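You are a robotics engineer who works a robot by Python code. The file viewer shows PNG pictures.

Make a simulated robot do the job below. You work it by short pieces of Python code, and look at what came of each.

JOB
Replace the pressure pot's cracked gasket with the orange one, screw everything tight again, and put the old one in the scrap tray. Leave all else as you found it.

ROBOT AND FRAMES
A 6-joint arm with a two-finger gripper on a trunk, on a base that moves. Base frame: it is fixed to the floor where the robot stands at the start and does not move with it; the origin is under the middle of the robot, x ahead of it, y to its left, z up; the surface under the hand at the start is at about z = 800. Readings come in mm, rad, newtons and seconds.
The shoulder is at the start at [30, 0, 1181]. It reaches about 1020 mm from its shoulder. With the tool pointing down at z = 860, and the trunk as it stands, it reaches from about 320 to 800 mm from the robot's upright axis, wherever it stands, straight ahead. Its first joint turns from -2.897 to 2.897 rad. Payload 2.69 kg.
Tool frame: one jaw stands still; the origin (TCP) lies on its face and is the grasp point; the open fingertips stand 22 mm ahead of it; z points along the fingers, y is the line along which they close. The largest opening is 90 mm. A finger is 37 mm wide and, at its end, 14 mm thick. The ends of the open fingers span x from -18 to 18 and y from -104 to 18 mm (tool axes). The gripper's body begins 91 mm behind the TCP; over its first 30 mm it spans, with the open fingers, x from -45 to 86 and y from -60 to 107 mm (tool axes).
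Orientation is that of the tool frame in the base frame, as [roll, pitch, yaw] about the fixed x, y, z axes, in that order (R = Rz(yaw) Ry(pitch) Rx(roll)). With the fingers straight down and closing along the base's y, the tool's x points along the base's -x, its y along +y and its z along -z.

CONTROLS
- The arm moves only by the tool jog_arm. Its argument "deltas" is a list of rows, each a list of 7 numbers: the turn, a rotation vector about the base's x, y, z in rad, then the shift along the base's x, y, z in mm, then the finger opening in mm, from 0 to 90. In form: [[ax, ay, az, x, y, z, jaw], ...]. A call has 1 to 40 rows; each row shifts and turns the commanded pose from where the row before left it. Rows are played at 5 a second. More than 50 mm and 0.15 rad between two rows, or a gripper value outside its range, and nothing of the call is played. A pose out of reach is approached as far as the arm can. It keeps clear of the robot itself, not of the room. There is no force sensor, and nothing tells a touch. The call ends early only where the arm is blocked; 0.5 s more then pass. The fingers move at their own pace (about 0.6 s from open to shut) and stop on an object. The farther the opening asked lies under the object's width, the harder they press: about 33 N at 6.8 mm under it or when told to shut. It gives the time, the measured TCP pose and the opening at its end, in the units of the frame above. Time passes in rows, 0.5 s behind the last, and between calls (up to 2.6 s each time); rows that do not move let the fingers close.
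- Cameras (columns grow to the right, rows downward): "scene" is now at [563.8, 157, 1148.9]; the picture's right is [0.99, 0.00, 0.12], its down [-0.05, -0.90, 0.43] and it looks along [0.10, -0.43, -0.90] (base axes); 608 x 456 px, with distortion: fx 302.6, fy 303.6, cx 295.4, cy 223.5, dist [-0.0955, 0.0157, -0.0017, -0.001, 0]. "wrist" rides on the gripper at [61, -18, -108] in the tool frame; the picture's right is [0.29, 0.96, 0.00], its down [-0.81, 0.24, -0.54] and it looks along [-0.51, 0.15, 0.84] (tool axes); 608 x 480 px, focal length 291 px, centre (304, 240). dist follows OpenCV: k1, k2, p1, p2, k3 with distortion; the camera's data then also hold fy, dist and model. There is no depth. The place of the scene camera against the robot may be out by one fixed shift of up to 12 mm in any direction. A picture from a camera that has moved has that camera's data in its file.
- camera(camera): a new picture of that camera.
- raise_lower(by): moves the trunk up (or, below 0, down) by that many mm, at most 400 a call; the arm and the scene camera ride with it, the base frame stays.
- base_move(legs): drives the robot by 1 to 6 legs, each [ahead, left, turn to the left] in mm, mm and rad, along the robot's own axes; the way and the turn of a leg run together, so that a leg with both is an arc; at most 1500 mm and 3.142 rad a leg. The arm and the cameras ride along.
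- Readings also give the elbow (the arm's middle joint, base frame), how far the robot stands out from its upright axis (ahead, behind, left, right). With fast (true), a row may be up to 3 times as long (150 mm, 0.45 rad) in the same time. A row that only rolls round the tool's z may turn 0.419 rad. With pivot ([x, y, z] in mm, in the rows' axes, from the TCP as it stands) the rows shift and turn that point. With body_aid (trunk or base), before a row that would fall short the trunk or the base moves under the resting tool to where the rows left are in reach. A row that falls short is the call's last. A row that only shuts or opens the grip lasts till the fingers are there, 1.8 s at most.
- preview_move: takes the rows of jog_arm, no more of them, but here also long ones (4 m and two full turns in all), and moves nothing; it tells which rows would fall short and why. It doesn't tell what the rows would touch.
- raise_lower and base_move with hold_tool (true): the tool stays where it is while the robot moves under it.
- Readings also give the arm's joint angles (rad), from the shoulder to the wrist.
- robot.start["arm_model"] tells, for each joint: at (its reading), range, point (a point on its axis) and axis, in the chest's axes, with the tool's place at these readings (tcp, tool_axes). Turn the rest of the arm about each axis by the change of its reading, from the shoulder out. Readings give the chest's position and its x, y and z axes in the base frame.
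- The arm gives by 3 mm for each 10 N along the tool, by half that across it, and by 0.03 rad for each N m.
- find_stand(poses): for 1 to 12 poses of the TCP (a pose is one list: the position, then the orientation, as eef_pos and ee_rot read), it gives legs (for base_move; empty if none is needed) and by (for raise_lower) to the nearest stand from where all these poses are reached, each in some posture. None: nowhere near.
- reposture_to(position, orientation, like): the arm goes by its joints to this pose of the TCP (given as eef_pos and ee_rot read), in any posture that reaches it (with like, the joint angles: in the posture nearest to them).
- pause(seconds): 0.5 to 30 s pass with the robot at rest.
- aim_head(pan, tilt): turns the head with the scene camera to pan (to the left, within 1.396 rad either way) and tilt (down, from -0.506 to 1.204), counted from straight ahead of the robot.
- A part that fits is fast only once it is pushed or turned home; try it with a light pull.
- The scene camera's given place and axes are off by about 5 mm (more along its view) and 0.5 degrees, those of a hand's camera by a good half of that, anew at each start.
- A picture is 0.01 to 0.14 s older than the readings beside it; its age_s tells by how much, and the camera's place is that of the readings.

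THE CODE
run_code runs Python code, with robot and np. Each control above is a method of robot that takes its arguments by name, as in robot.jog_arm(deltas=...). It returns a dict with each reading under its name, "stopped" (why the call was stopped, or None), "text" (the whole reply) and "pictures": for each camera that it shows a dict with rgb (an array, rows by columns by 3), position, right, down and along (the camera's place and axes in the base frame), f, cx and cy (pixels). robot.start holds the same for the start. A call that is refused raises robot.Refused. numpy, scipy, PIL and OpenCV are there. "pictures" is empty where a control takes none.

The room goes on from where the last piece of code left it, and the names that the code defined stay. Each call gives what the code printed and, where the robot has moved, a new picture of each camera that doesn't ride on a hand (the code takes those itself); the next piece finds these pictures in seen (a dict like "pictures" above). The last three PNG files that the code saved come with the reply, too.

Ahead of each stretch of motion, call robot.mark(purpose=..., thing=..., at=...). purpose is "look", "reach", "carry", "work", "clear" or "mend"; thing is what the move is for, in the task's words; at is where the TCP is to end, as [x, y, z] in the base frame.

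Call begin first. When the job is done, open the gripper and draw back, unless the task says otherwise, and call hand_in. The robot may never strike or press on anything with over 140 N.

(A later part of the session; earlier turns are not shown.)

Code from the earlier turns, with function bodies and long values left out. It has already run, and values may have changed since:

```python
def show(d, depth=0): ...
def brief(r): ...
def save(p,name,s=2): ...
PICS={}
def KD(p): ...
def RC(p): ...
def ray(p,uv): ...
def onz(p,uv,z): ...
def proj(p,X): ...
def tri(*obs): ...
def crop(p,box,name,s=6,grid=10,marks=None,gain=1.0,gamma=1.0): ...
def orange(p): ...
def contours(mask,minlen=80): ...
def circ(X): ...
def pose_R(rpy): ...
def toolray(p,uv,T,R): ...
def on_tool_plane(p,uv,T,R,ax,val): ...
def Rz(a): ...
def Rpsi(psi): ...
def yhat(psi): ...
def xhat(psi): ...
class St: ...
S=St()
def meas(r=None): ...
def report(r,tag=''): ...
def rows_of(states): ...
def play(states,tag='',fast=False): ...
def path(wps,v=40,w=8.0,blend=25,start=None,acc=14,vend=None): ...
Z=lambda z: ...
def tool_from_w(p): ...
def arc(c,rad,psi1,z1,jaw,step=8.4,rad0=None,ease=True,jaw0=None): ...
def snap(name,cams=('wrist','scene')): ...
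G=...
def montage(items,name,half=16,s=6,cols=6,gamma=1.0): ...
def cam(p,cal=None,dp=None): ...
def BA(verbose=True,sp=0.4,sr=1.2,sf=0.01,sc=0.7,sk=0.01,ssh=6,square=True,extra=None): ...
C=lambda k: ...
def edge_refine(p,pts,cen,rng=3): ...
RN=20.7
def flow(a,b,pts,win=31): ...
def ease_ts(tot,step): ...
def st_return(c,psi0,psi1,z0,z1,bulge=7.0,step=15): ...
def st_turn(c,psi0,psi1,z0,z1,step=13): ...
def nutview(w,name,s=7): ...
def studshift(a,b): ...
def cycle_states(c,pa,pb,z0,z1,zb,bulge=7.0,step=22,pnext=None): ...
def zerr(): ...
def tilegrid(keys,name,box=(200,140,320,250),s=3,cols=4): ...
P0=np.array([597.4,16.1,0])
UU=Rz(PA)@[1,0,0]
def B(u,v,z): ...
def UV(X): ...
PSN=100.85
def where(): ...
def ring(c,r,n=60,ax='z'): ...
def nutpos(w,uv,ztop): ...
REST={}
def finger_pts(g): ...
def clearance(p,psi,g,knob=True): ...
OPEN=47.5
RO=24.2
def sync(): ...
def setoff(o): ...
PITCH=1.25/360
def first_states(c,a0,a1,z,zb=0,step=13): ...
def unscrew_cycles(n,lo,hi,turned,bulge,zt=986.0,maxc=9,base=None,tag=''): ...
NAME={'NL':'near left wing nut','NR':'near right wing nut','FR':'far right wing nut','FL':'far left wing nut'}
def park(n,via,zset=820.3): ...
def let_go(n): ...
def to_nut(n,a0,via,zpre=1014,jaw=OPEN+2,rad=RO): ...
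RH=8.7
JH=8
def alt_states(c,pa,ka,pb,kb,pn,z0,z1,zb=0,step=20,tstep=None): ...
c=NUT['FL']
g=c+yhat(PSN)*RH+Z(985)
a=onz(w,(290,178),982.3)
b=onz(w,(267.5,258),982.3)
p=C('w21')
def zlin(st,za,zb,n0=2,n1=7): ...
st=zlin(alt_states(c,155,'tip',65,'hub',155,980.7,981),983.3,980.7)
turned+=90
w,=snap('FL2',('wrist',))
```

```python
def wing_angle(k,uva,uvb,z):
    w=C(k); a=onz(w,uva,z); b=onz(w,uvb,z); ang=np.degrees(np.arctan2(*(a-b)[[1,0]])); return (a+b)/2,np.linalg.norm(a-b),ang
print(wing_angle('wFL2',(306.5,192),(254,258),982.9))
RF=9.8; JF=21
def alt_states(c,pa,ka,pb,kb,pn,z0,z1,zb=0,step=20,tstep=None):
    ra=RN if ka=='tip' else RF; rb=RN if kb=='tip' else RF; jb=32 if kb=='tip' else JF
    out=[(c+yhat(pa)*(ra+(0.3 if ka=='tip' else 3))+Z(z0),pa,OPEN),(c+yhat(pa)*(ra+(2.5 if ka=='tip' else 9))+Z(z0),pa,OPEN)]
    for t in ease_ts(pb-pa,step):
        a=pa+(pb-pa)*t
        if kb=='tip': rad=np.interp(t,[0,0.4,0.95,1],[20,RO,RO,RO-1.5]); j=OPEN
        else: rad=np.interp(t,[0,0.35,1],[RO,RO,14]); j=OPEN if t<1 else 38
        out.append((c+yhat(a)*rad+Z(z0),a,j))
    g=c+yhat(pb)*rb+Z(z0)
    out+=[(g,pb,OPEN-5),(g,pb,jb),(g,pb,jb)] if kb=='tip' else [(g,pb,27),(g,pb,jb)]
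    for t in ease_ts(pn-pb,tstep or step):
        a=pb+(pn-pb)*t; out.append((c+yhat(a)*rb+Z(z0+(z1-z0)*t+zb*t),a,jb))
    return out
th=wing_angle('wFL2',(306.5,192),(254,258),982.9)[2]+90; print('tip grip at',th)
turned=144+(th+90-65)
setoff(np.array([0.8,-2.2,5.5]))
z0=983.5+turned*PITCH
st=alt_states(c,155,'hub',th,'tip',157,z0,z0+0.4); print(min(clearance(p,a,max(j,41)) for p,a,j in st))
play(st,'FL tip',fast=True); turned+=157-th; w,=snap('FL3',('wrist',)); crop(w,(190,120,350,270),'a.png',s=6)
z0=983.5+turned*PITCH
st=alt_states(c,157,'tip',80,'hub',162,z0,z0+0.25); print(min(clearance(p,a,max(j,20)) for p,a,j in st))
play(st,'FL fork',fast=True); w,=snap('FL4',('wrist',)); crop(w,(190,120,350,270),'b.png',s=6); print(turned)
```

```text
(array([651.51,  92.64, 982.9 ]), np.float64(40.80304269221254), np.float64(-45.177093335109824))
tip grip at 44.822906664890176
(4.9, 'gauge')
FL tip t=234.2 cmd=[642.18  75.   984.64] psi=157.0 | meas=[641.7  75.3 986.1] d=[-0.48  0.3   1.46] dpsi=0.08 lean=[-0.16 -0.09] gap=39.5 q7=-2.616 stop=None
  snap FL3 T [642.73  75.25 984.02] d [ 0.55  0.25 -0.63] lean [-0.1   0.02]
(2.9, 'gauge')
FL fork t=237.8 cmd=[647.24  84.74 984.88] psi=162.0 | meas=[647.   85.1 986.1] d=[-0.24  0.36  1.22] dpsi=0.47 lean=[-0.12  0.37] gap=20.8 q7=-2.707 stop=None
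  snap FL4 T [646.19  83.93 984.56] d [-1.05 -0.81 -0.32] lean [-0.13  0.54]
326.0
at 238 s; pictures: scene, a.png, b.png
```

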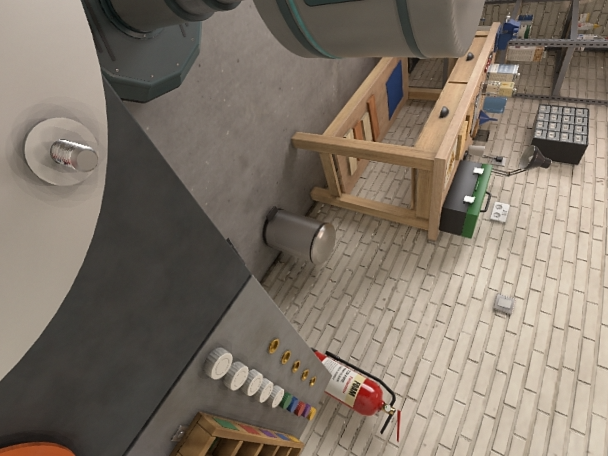

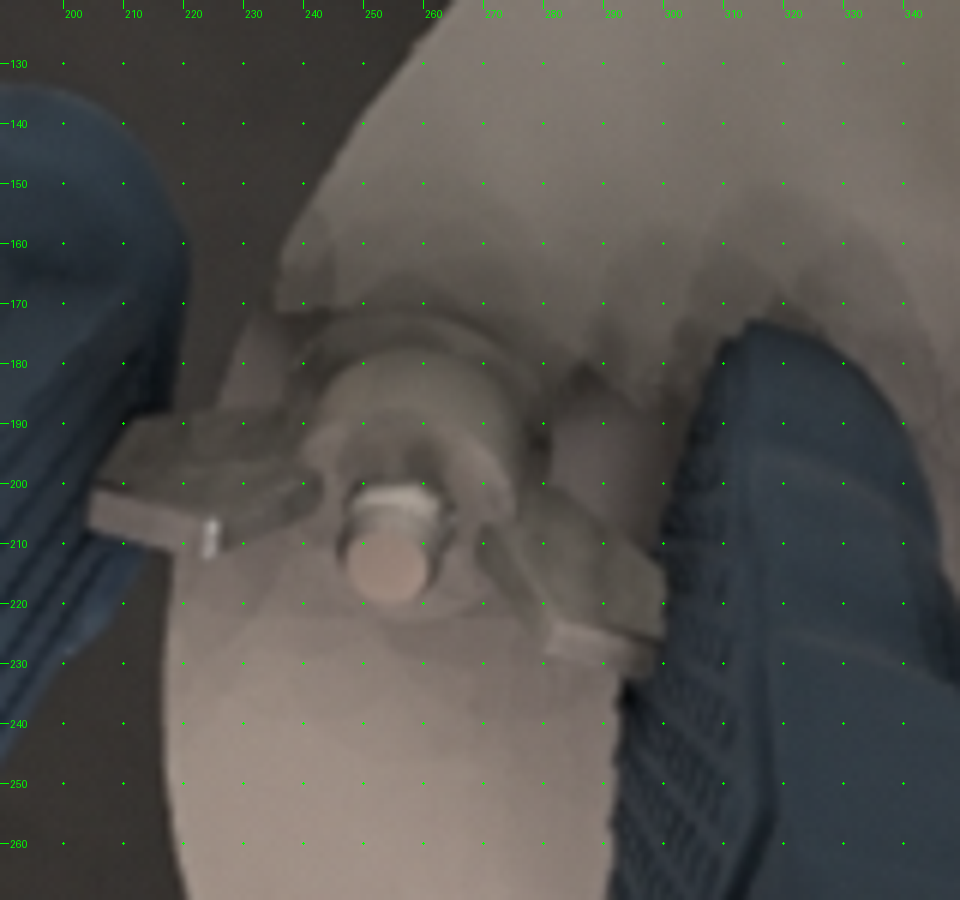

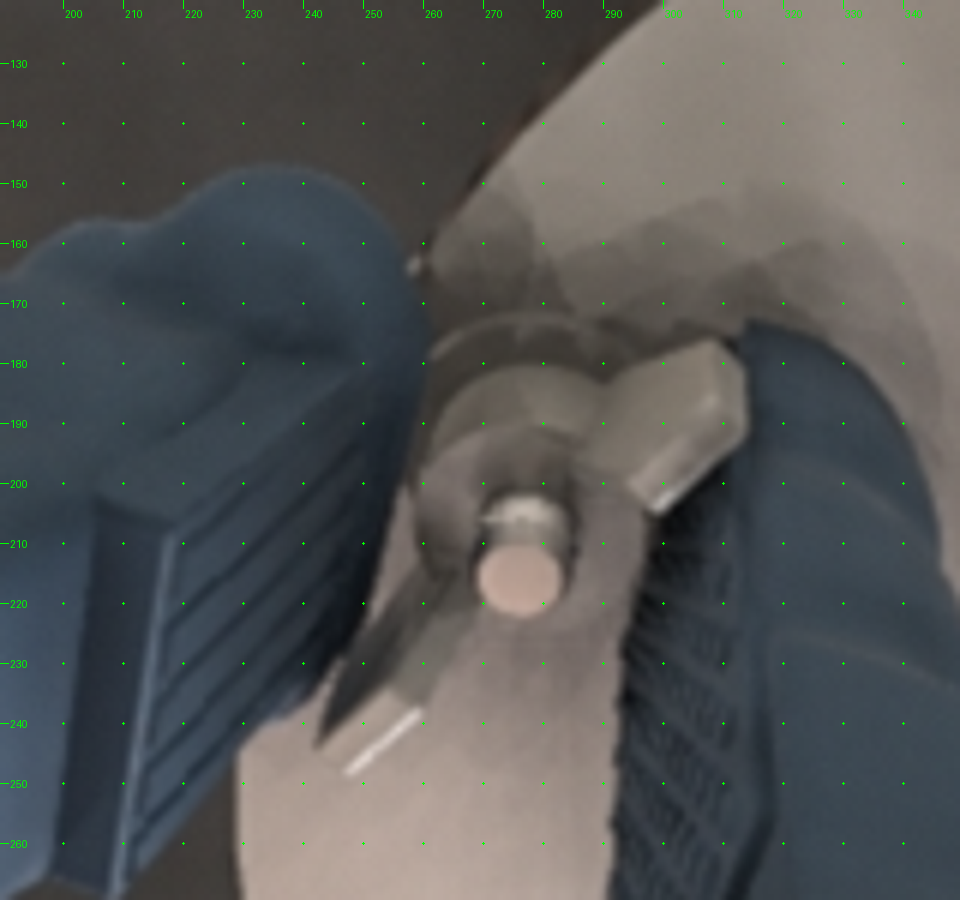

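```python
res=wing_angle('wFL4',(311,189),(245.3,246.5),983.5); print(res); th=res[2]+90; print('tip grip at',th)
turned=326+(th+90-67)
keys=[]
for i in range(3):
    z0=984.5+turned*PITCH
    play(alt_states(c,162,'hub',th,'tip',157,z0,z0+0.4),'FL tip',fast=True); turned+=157-th; snap(f'FLt{i}',('wrist',)); keys.append(f'wFLt{i}')
    if S.last['stopped'] or S.last['finger_gap']<37: break
    z0=983.5+turned*PITCH
    play(alt_states(c,157,'tip',80,'hub',162,z0,z0+0.25),'FL fork',fast=True); turned+=th+90-67; snap(f'FLk{i}',('wrist',)); keys.append(f'wFLk{i}')
    if S.last['stopped']: break
print(turned); tilegrid(keys,'a.png',box=(200,150,320,260),s=4,cols=2)
```

```text
(array([650.77,  93.35, 983.5 ]), np.float64(40.610292866517064), np.float64(-47.429535663301216))
tip grip at 42.570464336698784
FL tip t=242.2 cmd=[642.18  75.   986.26] psi=157.0 | meas=[642.5  74.6 986.2] d=[ 0.32 -0.4  -0.06] dpsi=-0.03 lean=[-0.1  -0.24] gap=39.3 q7=-2.615 stop=None
  snap FLt0 T [642.94  76.07 985.46] d [ 0.77  1.07 -0.8 ] lean [-0.16 -0.1 ]
FL fork t=245.7 cmd=[647.24  84.74 985.51] psi=162.0 | meas=[647.4  83.5 985.4] d=[ 0.16 -1.24 -0.11] dpsi=0.35 lean=[ 0.1  -0.06] gap=21.8 q7=-2.698 stop=None
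  snap FLk0 T [647.    83.49 985.29] d [-0.24 -1.25 -0.22] lean [0.19 0.09]
FL tip t=250.1 cmd=[642.18  75.   986.88] psi=157.0 | meas=[643.7  74.1 988.8] d=[ 1.52 -0.9   1.92] dpsi=-0.89 lean=[0.65 0.06] gap=39.9 q7=-2.601 stop=None
  snap FLt1 T [642.48  75.3  986.83] d [ 0.31  0.3  -0.06] lean [0.71 0.03]
FL fork t=253.5 cmd=[647.24  84.74 986.13] psi=162.0 | meas=[647.3  83.1 986.8] d=[ 0.06 -1.64  0.67] dpsi=0.53 lean=[-0.19 -0.04] gap=21.5 q7=-2.702 stop=None
  snap FLk1 T [647.47  82.56 986.8 ] d [ 0.23 -2.18  0.67] lean [-0.09  0.08]
FL tip t=258.1 cmd=[642.18  75.   987.51] psi=157.0 | meas=[642.5  75.8 987.8] d=[0.32 0.8  0.29] dpsi=0.02 lean=[-0.01 -0.16] gap=39.7 q7=-2.618 stop=None
  snap FLt2 T [643.75  75.62 988.17] d [1.58 0.62 0.66] lean [ 0.02 -0.12]
FL fork t=261.5 cmd=[647.24  84.74 986.76] psi=162.0 | meas=[646.3  84.6 988.9] d=[-0.94 -0.14  2.14] dpsi=0.58 lean=[-0.32 -0.06] gap=20.9 q7=-2.702 stop=None
  snap FLk2 T [646.9   84.11 986.06] d [-0.34 -0.62 -0.7 ] lean [-0.23  0.08]
931.5704643366988
at 262 s; pictures: scene, a.png
```

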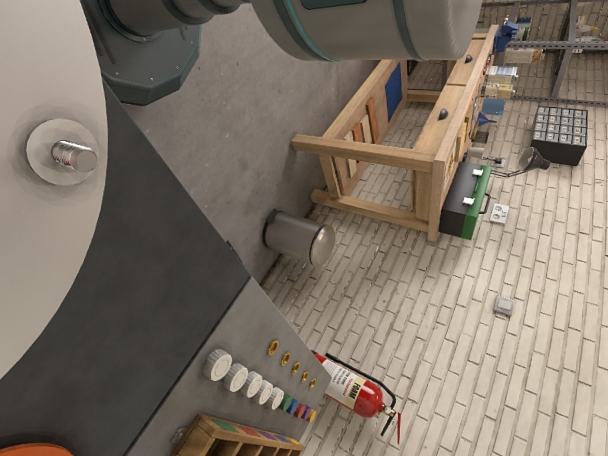

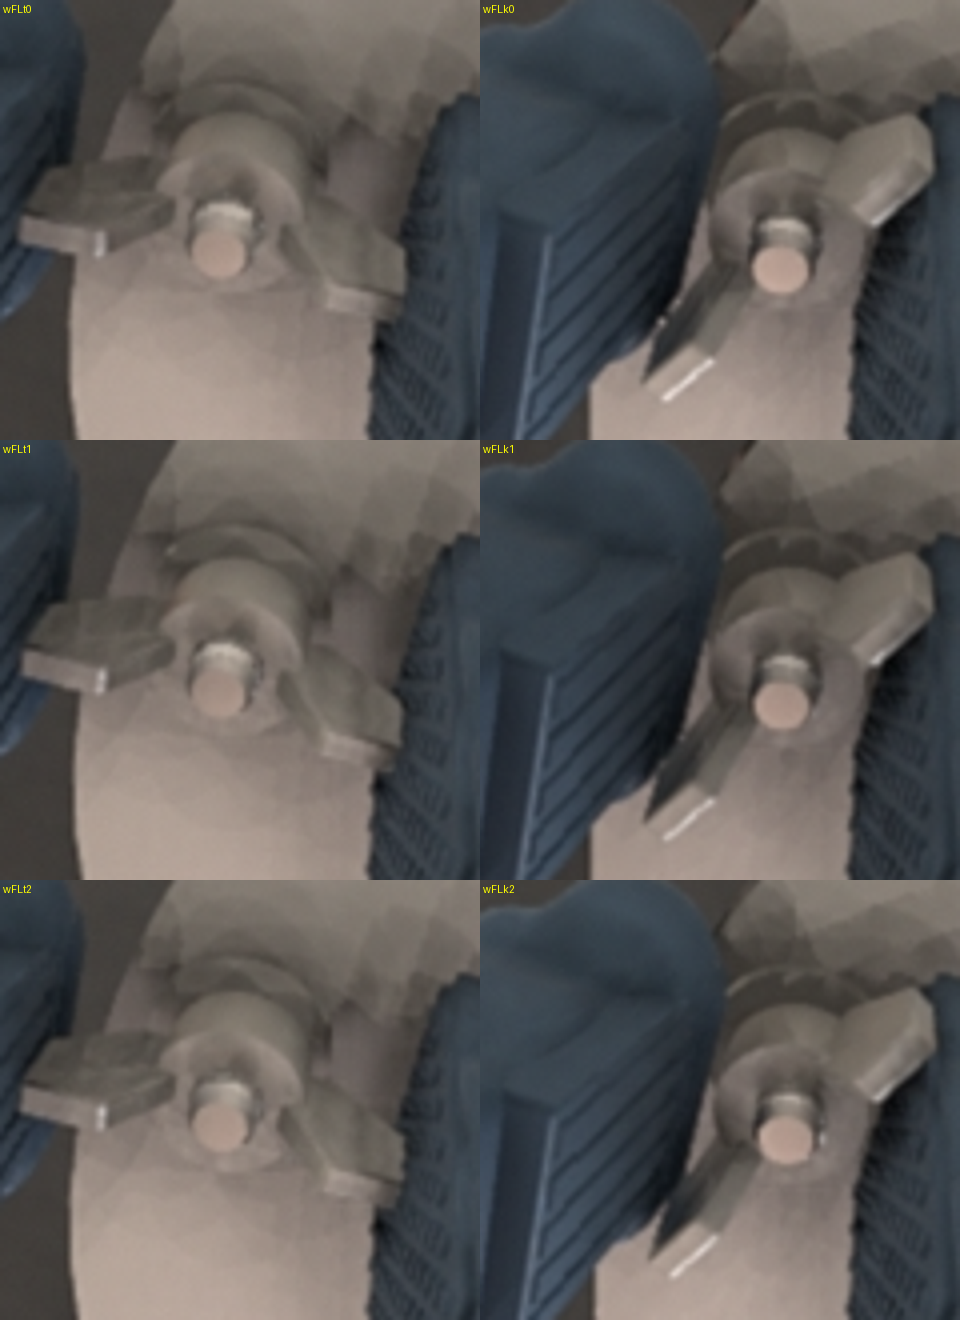

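```python
keys=[]; ok=True
for i in range(3,6):
    z0=984.8+turned*PITCH
    play(alt_states(c,162,'hub',th,'tip',157,z0,z0+0.4),'FL tip',fast=True); turned+=157-th; snap(f'FLt{i}',('wrist',)); keys.append(f'wFLt{i}')
    if S.last['stopped'] or S.last['finger_gap']<37: ok=False; break
    z0=983.8+turned*PITCH
    play(alt_states(c,157,'tip',80,'hub',162,z0,z0+0.25),'FL fork',fast=True); turned+=th+90-67; snap(f'FLk{i}',('wrist',)); keys.append(f'wFLk{i}')
    if S.last['stopped']: ok=False; break
if ok:
    z0=992.3
    play(zlin(alt_states(c,162,'hub',th,'tip',PSN,z0,z0+0.2,zb=5.5,tstep=13),989,z0),'FL last',fast=True); snap('FLl',('wrist',)); keys.append('wFLl'); print(zerr())
print(turned); tilegrid(keys,'a.png',box=(200,150,320,260),s=3,cols=4)
```

```text
FL tip t=265.9 cmd=[642.18  75.   988.43] psi=157.0 | meas=[642.3  74.6 989. ] d=[ 0.12 -0.4   0.57] dpsi=0.20 lean=[-0.21  0.25] gap=39.4 q7=-2.623 stop=None
  snap FLt3 T [641.57  75.75 989.16] d [-0.61  0.75  0.72] lean [-0.02  0.28]
FL fork t=269.3 cmd=[647.24  84.74 987.68] psi=162.0 | meas=[646.4  83.  990.3] d=[-0.84 -1.74  2.62] dpsi=0.35 lean=[0.19 0.03] gap=21.6 q7=-2.7 stop=None
  snap FLk3 T [646.93  84.17 988.73] d [-0.3  -0.57  1.04] lean [0.16 0.18]
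FL tip t=273.6 cmd=[642.18  75.   989.06] psi=157.0 | meas=[642.8  74.9 989.8] d=[ 0.62 -0.1   0.74] dpsi=0.20 lean=[-0.25 -0.3 ] gap=39.8 q7=-2.618 stop=None
  snap FLt4 T [644.15  76.36 989.8 ] d [1.97 1.36 0.74] lean [-0.19 -0.1 ]
FL fork t=277.0 cmd=[647.24  84.74 988.31] psi=162.0 | meas=[645.7  84.4 990. ] d=[-1.54 -0.34  1.69] dpsi=0.30 lean=[0.05 0.14] gap=21.3 q7=-2.698 stop=None
  snap FLk4 T [646.35  85.19 989.44] d [-0.89  0.45  1.13] lean [0.06 0.19]
FL tip t=281.5 cmd=[642.18  75.   989.68] psi=157.0 | meas=[642.8  75.2 990.3] d=[0.62 0.2  0.62] dpsi=0.31 lean=[0.01 0.03] gap=39.4 q7=-2.625 stop=None
  snap FLt5 T [644.3   75.43 989.66] d [ 2.12  0.43 -0.03] lean [0.06 0.15]
FL fork t=284.8 cmd=[647.24  84.74 988.93] psi=162.0 | meas=[646.3  84.9 989.9] d=[-0.94  0.16  0.97] dpsi=0.53 lean=[-0.26 -0.07] gap=20.3 q7=-2.7 stop=None
  snap FLk5 T [645.72  83.13 990.36] d [-1.52 -1.6   1.43] lean [-0.33 -0.09]
FL last t=289.0 cmd=[629.94  90.16 998.  ] psi=100.8 | meas=[629.1  89.4 999.1] d=[-0.84 -0.76  1.1 ] dpsi=0.60 lean=[-0.22 -0.22] gap=39.9 q7=-1.616 stop=None
  snap FLl T [629.22  89.99 998.04] d [-0.72 -0.17  0.04] lean [-0.05 -0.19]
0.11751355119088203
1471.5704643366987
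at 289 s; pictures: scene, a.png
```

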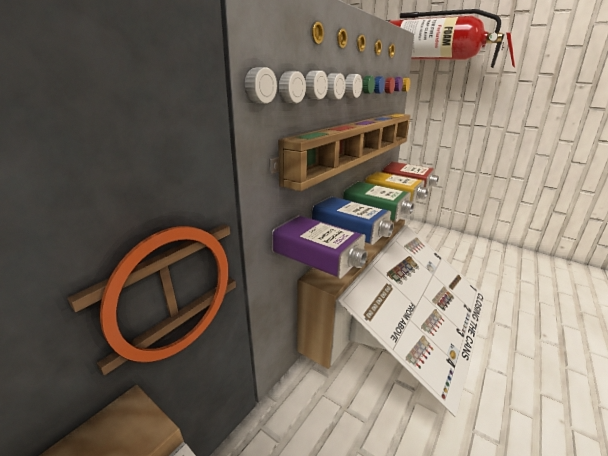

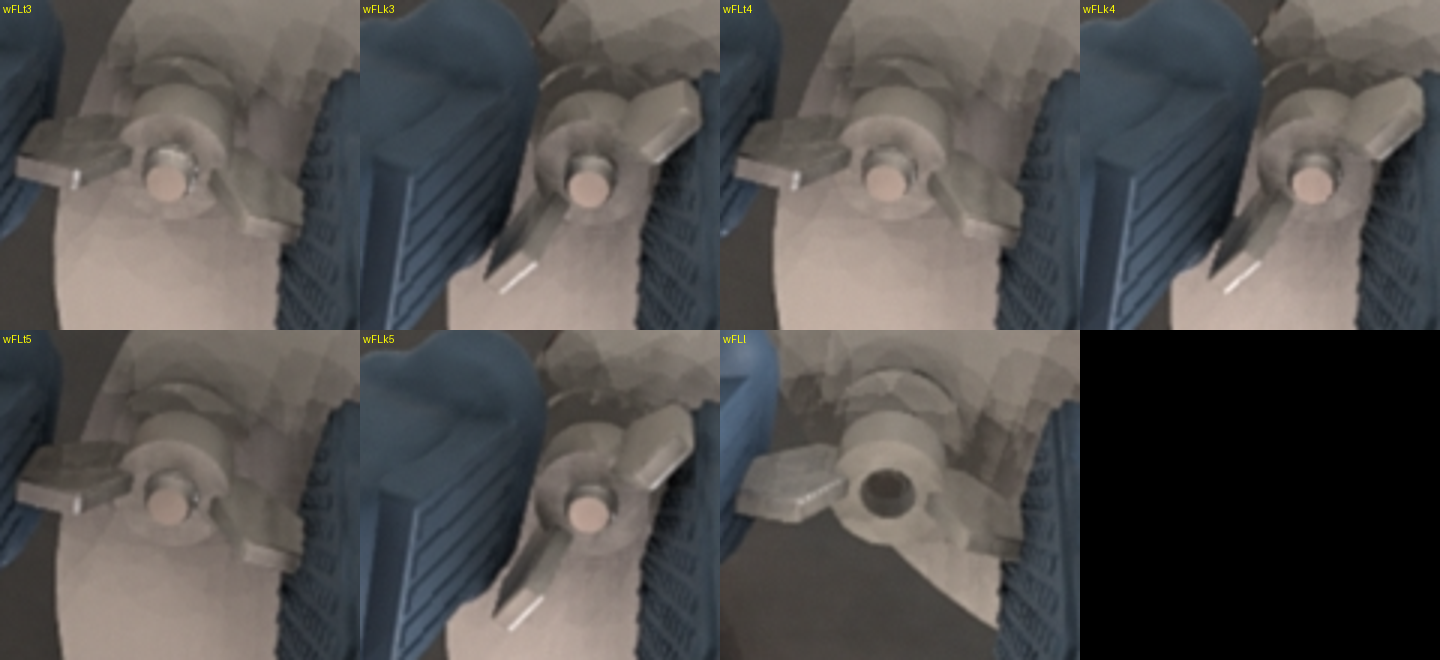

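```python
T=park('FL',[(S.p*[1,1,0]+Z(1075),PSN,32,30),(B(-10,-130,1075),PSN,32),(B(-85,-340,980),PSN,32)],zset=820.0)
if T[2]<823.5:
    w=let_go('FL'); crop(w,(60,100,400,340),'a.png',s=4)
```

```text
20 (15.4, 'red')
park FL t=294.1 cmd=[ 571.2  -384.03  821.2 ] psi=100.8 | meas=[ 571.4 -385.7  822.9] d=[ 0.2  -1.67  1.7 ] dpsi=0.48 lean=[-0.15 -0.03] gap=39.9 q7=-2.386 stop=None
  at [ 571.23 -386.33  822.5 ] [ 2.03 -4.    2.5 ]
release t=294.9 cmd=[ 564.29 -383.27  822.  ] psi=100.8 | meas=[ 565.2 -387.5  825.5] d=[ 0.91 -4.23  3.5 ] dpsi=0.48 lean=[-0.26 -0.05] gap=51.9 q7=-2.391 stop=None
  snap restFL T [ 565.85 -386.23  824.9 ] d [ 1.56 -2.96  2.9 ] lean [-0.06  0.07]
at 295 s; pictures: scene, a.png
```

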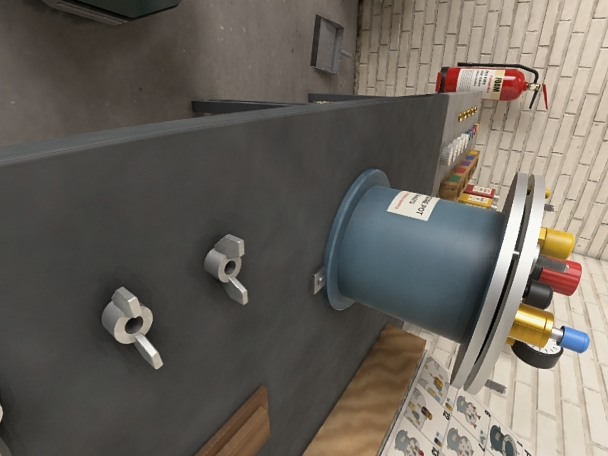

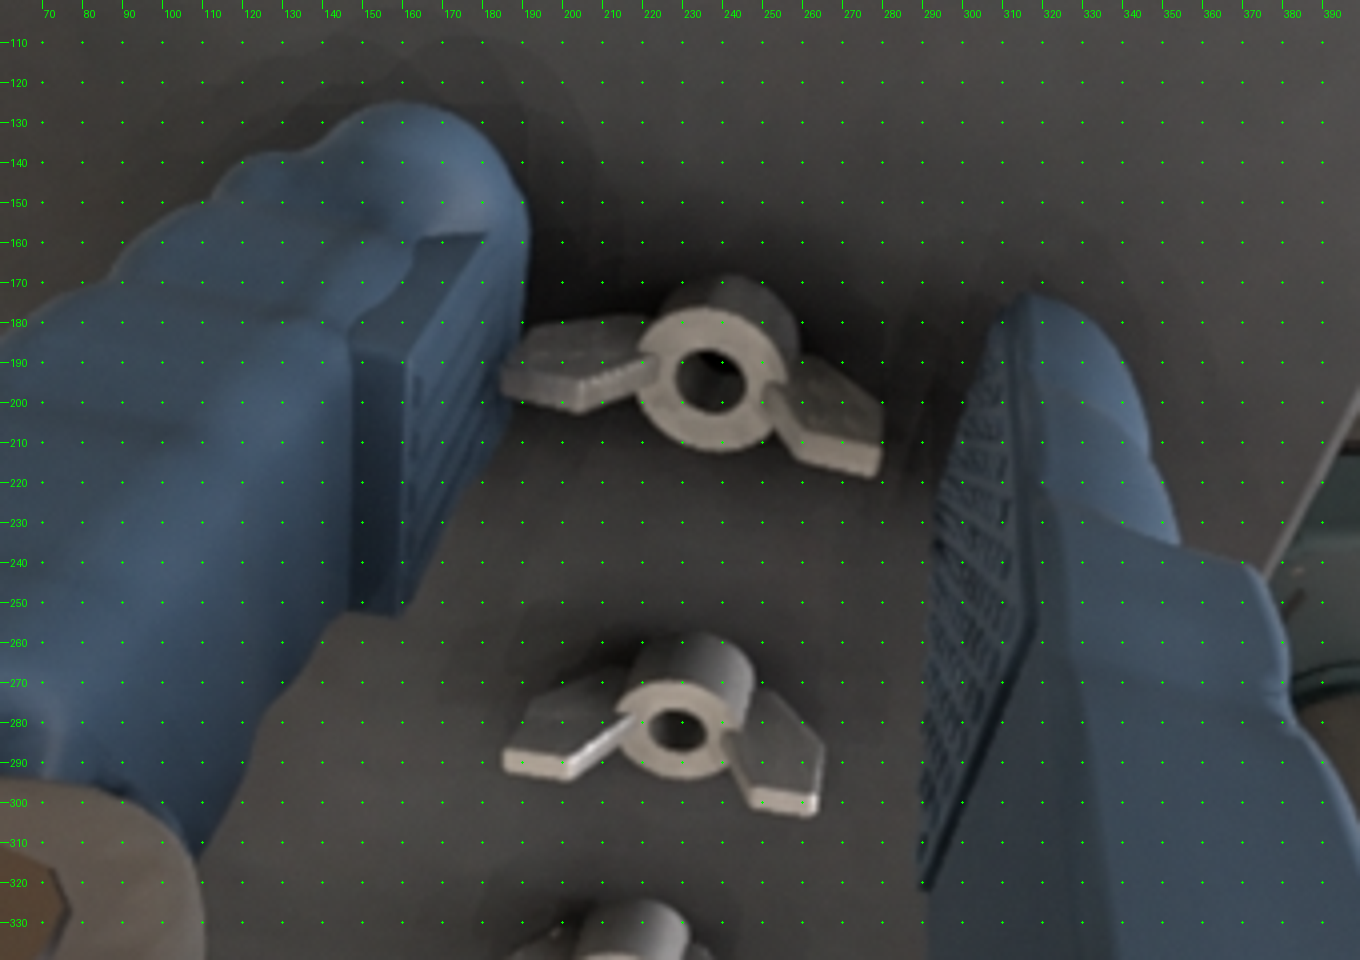

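```python
REST['FL']=nutpos(PICS['wrestFL'],(237.2,194.7),803.5); print({k:UV(v) for k,v in REST.items()})
s,=snap('23',('scene',))
M=np.concatenate([ring(B(0,0,z),r,24) for z,r in [(994,10),(991.5,12.5),(974,12.5),(956,6)]])
w=PICS['wFRu1']; crop(w,(170,285,260,375),'a.png',s=10,gamma=0.6,marks=proj(cam(w),M))
def arcpts(r,z,a0=150,a1=290): a=np.radians(np.arange(a0,a1,5.)); return P0+Z(z)+r*np.c_[np.cos(a),np.sin(a),0*a]
M=np.concatenate([arcpts(110.2,z) for z in (955.7,945.7,939.7,929.7)])
p=PICS['s19']; crop(p,(400,225,608,456),'b.png',s=5,marks=proj(cam(p),M))
crop(s,(440,165,600,400),'c.png',s=5,marks=proj(cam(s),M))
```

```text
{'NL': array([ -81.91, -215.12,  803.5 ]), 'NR': array([ -81.96, -274.06,  803.5 ]), 'FR': array([ -82.32, -332.89,  803.5 ]), 'FL': array([ -76.38, -387.22,  803.5 ])}
  snap 23 T [ 565.85 -386.23  824.9 ] d [ 1.56 -2.96  2.9 ] lean [-0.06  0.07]
at 295 s; pictures: a.png, b.png, c.png
```

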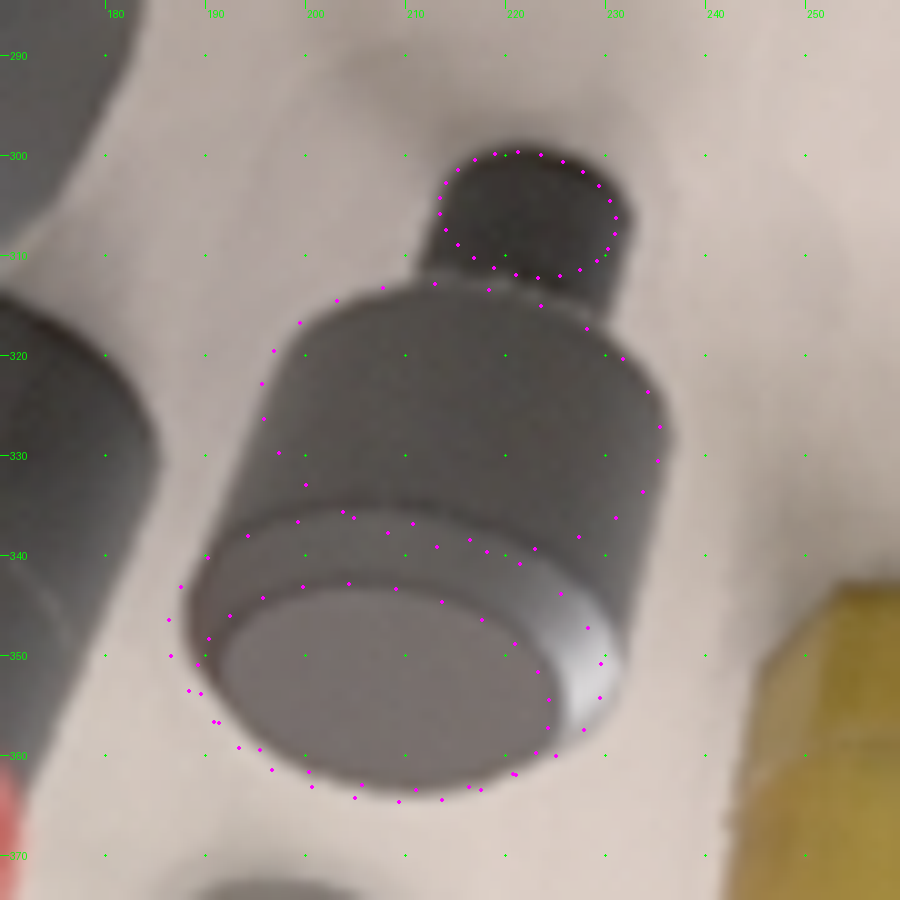

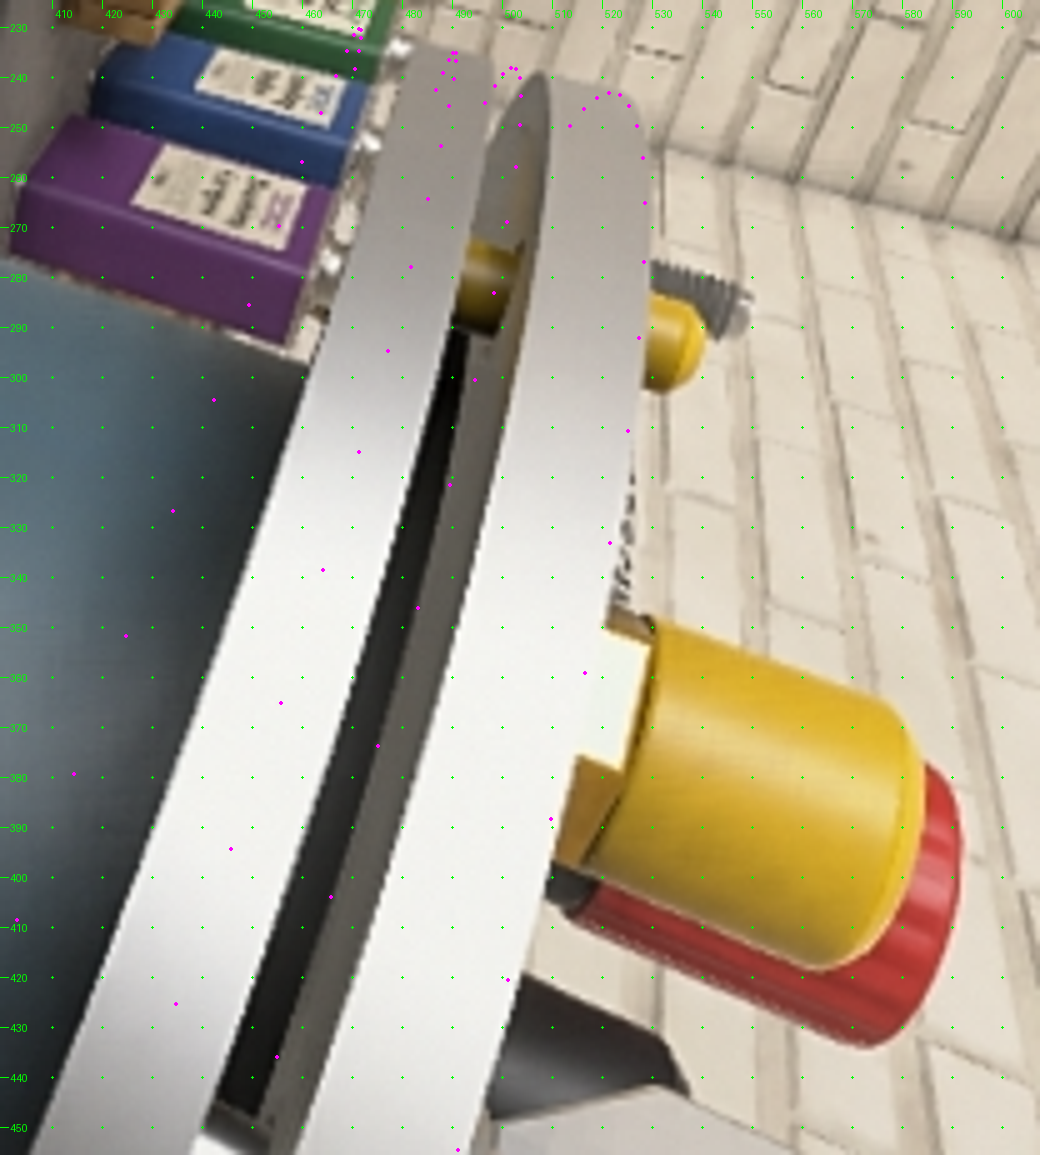

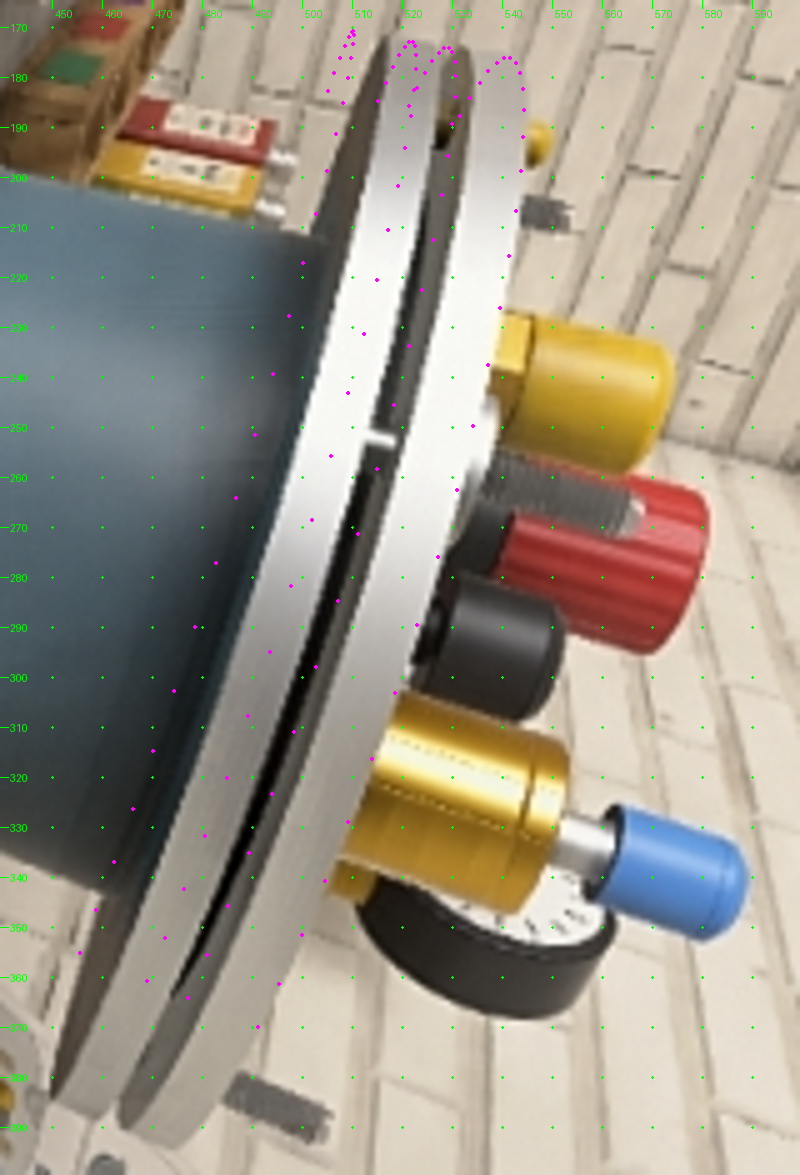

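```python
KN=np.array([597.5,16.2,0])
robot.mark(purpose='reach',thing='lid of the pressure pot',at=[float(v) for v in KN+yhat(PSN)*12.2+Z(983)])
setoff(np.array([-0.8,-2.8,3.5])); p0=S.p*[1,1,0]
pre=KN+yhat(PSN)*16
wps=[(p0+UU*3+Z(S.p[2]+4),PSN,54,8),(p0+UU*3+Z(862),PSN,54,20),(B(-70,-300,1000),PSN,44),(B(-25,-100,1075),PSN,34),(pre+Z(1072),PSN,31),(pre+Z(1048),PSN,31,15)]
st=path(wps,v=45,w=8.4,blend=35); print(len(st),min(clearance(p,a,j) for p,a,j in st))
play(st,'to knob'); w,s=snap('preK'); sync()
crop(w,(140,60,420,300),'a.png',s=4,marks=proj(cam(w),ring(KN+Z(994),10,24)))
```

```text
16 (12.9, 'gauge')
to knob t=299.3 cmd=[ 581.79   13.19 1048.  ] psi=100.8 | meas=[ 582.5   12.7 1049.9] d=[ 0.71 -0.49  1.9 ] dpsi=0.25 lean=[-0.13 -0.08] gap=30.5 q7=-1.742 stop=None
  snap preK T [ 583.28   12.16 1048.78] d [ 1.49 -1.03  0.78] lean [-0.01 -0.02]
  sync [ 1.1  -0.76  0.89] off [ 0.3  -3.56  4.39]
at 299 s; pictures: scene, a.png
```

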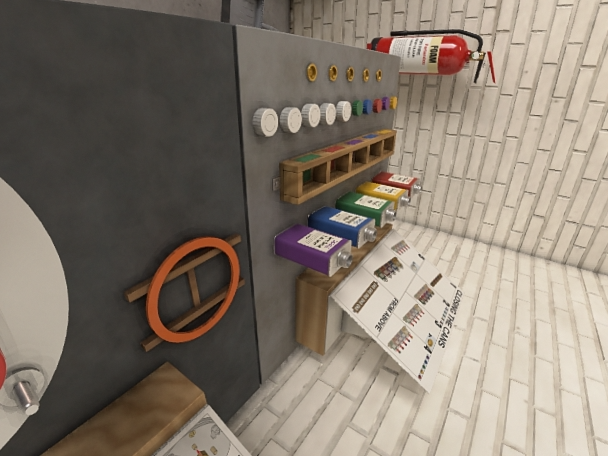

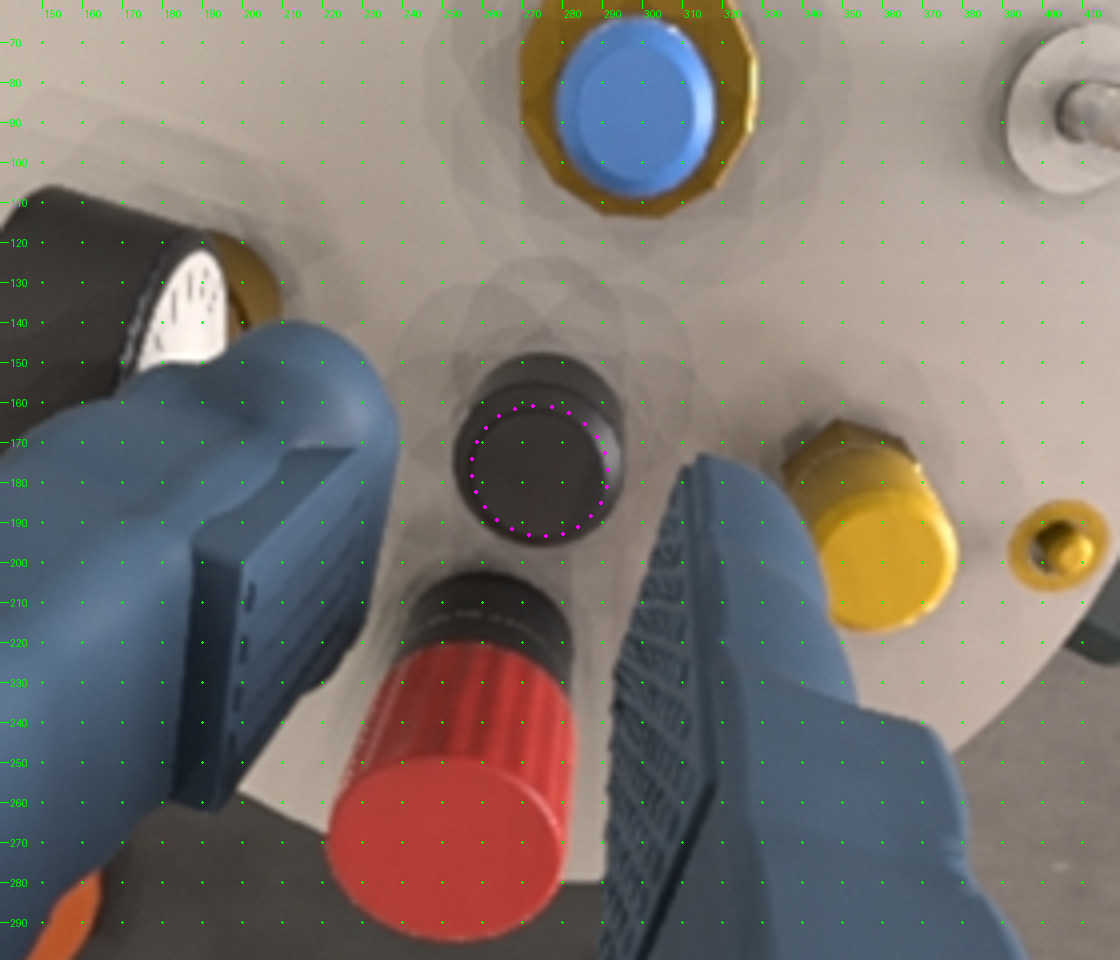

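```python
RK=12.0
g=KN+yhat(PSN)*RK+Z(983)
st=path([(KN+yhat(PSN)*15.5+Z(1030),PSN,31),(KN+yhat(PSN)*15.5+Z(995),PSN,31),(KN+yhat(PSN)*14+Z(983),PSN,31)],v=14,acc=8,blend=5)+[(g,PSN,28),(g,PSN,0),(g,PSN,0)]
play(st,'grip knob'); w,s=snap('K0'); save(w,'a.png')
```

```text
grip knob t=301.7 cmd=[585.71  13.94 983.  ] psi=100.8 | meas=[584.9  14.6 984.1] d=[-0.81  0.66  1.1 ] dpsi=0.25 lean=[-0.02 -0.06] gap=22.7 q7=-1.74 stop=None
  snap K0 T [585.66  14.22 985.54] d [-0.06  0.28  2.54] lean [0.15 0.02]
at 302 s; pictures: scene, a.png
```

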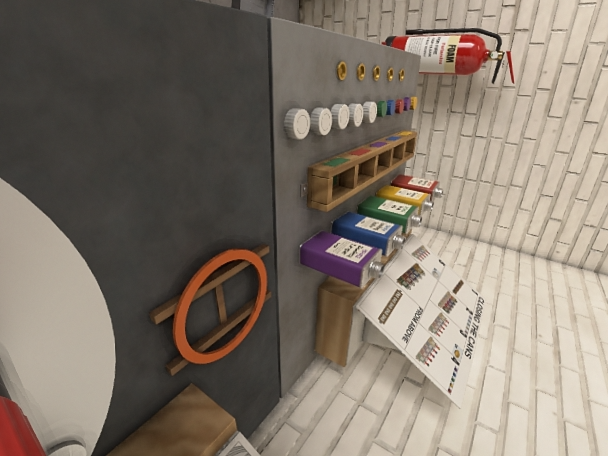

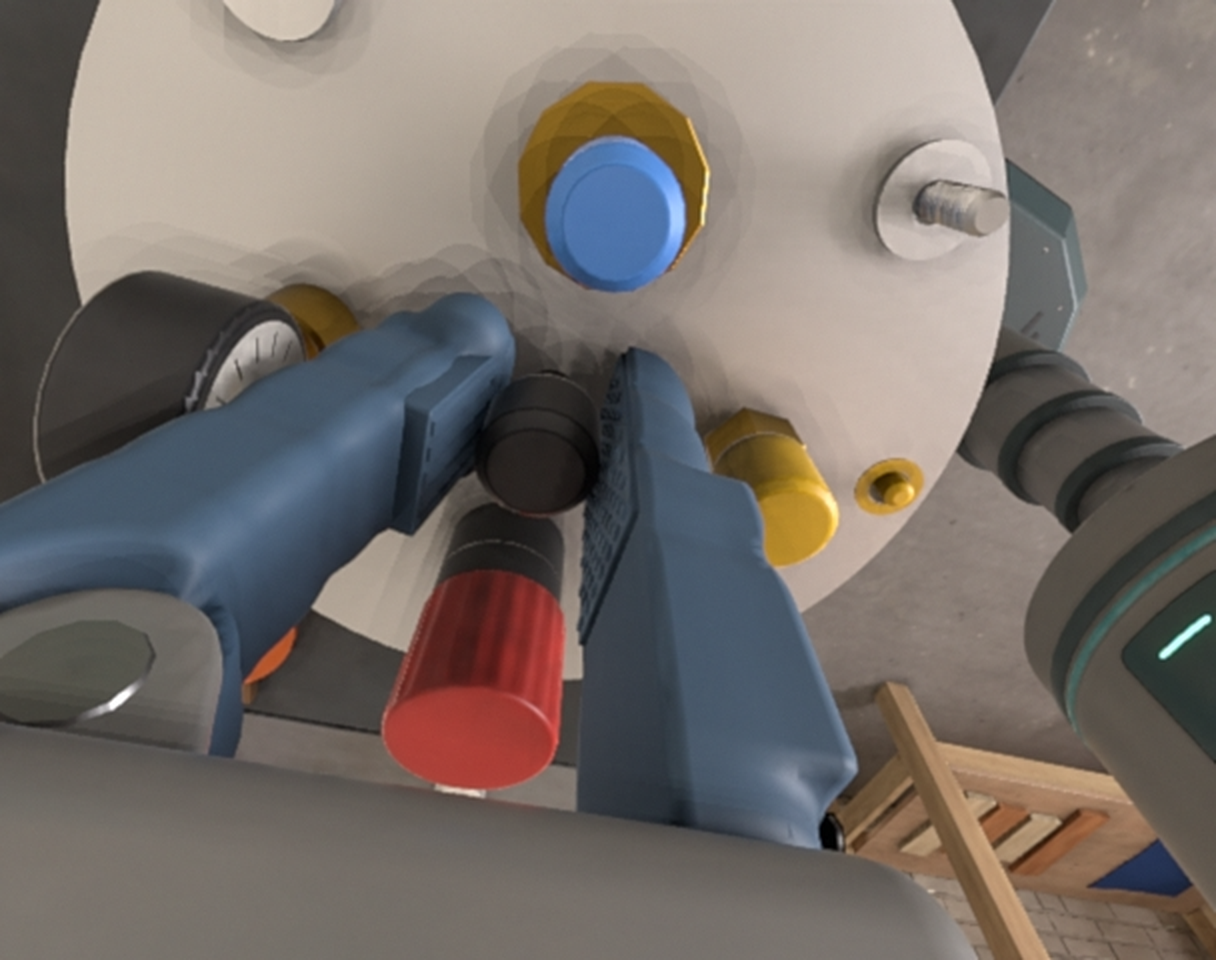

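```python
LIDGRIP=dict(cmd=S.p.copy(),off=S.off.copy(),T=where())
robot.mark(purpose='carry',thing='lid of the pressure pot',at=[float(v) for v in S.p+Z(190)])
play(path([(S.p+Z(12),PSN,0)],v=3,acc=3),'lift12'); w,s=snap('K1'); save(w,'a.png')
```

```text
lift12 t=303.2 cmd=[585.71  13.94 995.  ] psi=100.8 | meas=[584.6  13.1 997.3] d=[-1.11 -0.84  2.3 ] dpsi=0.25 lean=[-0.25 -0.11] gap=22.7 q7=-1.74 stop=None
  snap K1 T [583.57  13.17 995.78] d [-2.14 -0.77  0.78] lean [-0.17  0.09]
at 303 s; pictures: scene, a.png
```

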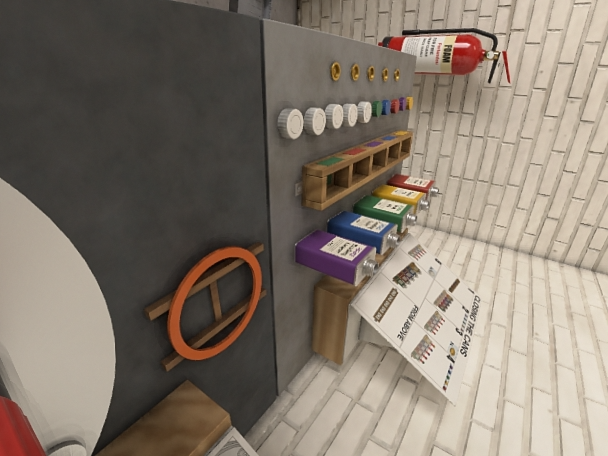

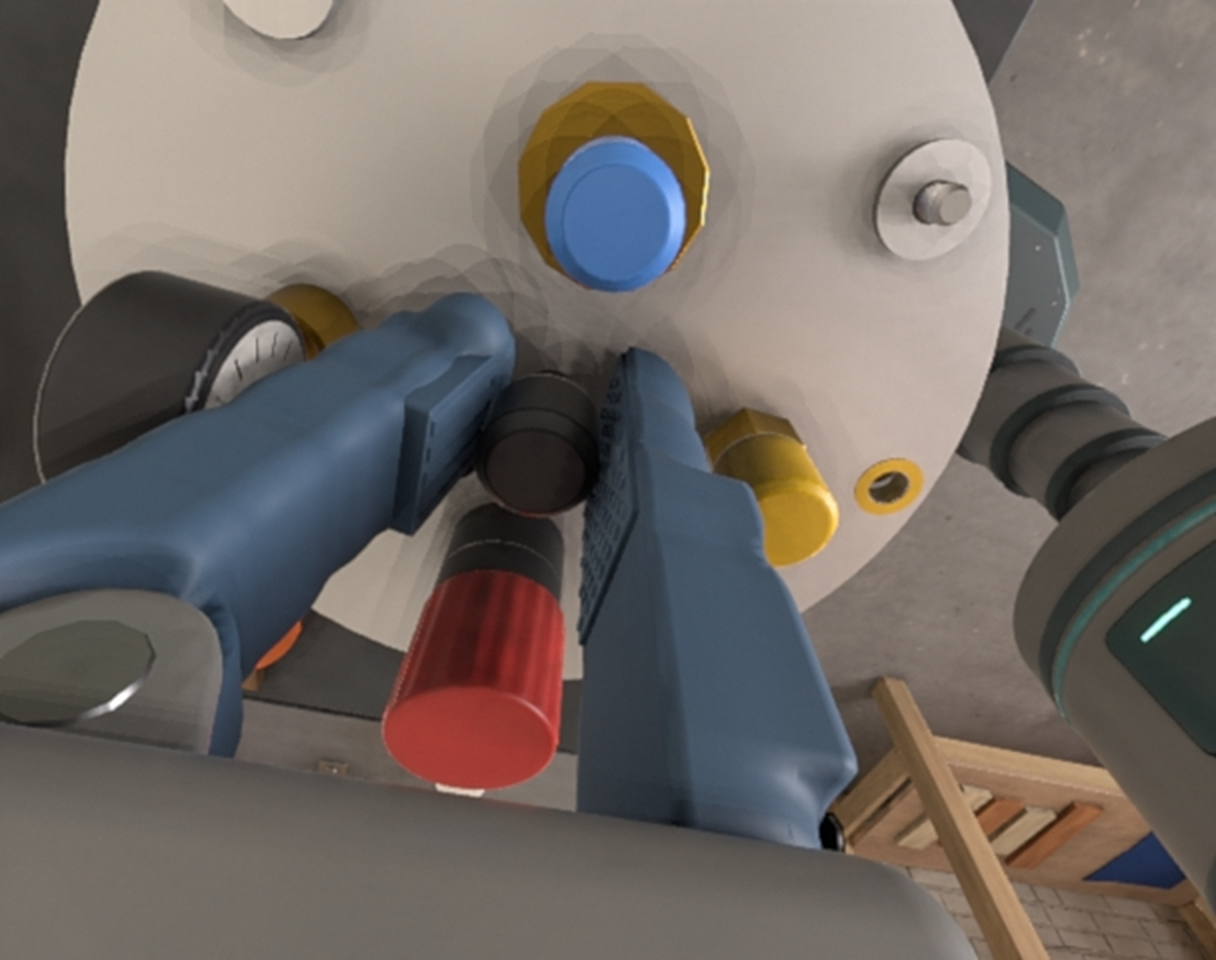

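```python
print(flow('wK0','wK1',[(444,243),(307,145),(240,345),(385,250),(130,165),(440,108),(470,70),(465,129),(145,19),(115,5),(166,5),(34,100),(503,100)],21))
w=C('wK1'); print('stud',UV(onz(w,(474,102.5),979.5)),UV(G['NR']))
w=C('wK0'); print('stud',UV(onz(w,(495,108),979.5)))
crop(PICS['wK0'],(425,55,520,145),'a.png',s=10);crop(PICS['wK1'],(425,55,520,145),'b.png',s=10)
```

```text
[[ 2.96  1.4 ]
 [ 1.09  0.12]
 [ 0.35  0.73]
 [ 0.44  0.59]
 [-0.11  0.21]
 [ 0.21  0.84]
 [ 1.19 -0.55]
 [ 3.54 -0.98]
 [-0.73 -0.98]
 [-0.34 -1.06]
 [-0.56 -1.12]
 [ 0.07  0.3 ]
 [ 0.18  3.66]]
stud [-66.4  -66.43 979.5 ] [-66.74 -66.63 979.5 ]
stud [-66.72 -66.14 979.5 ]
at 303 s; pictures: a.png, b.png
```

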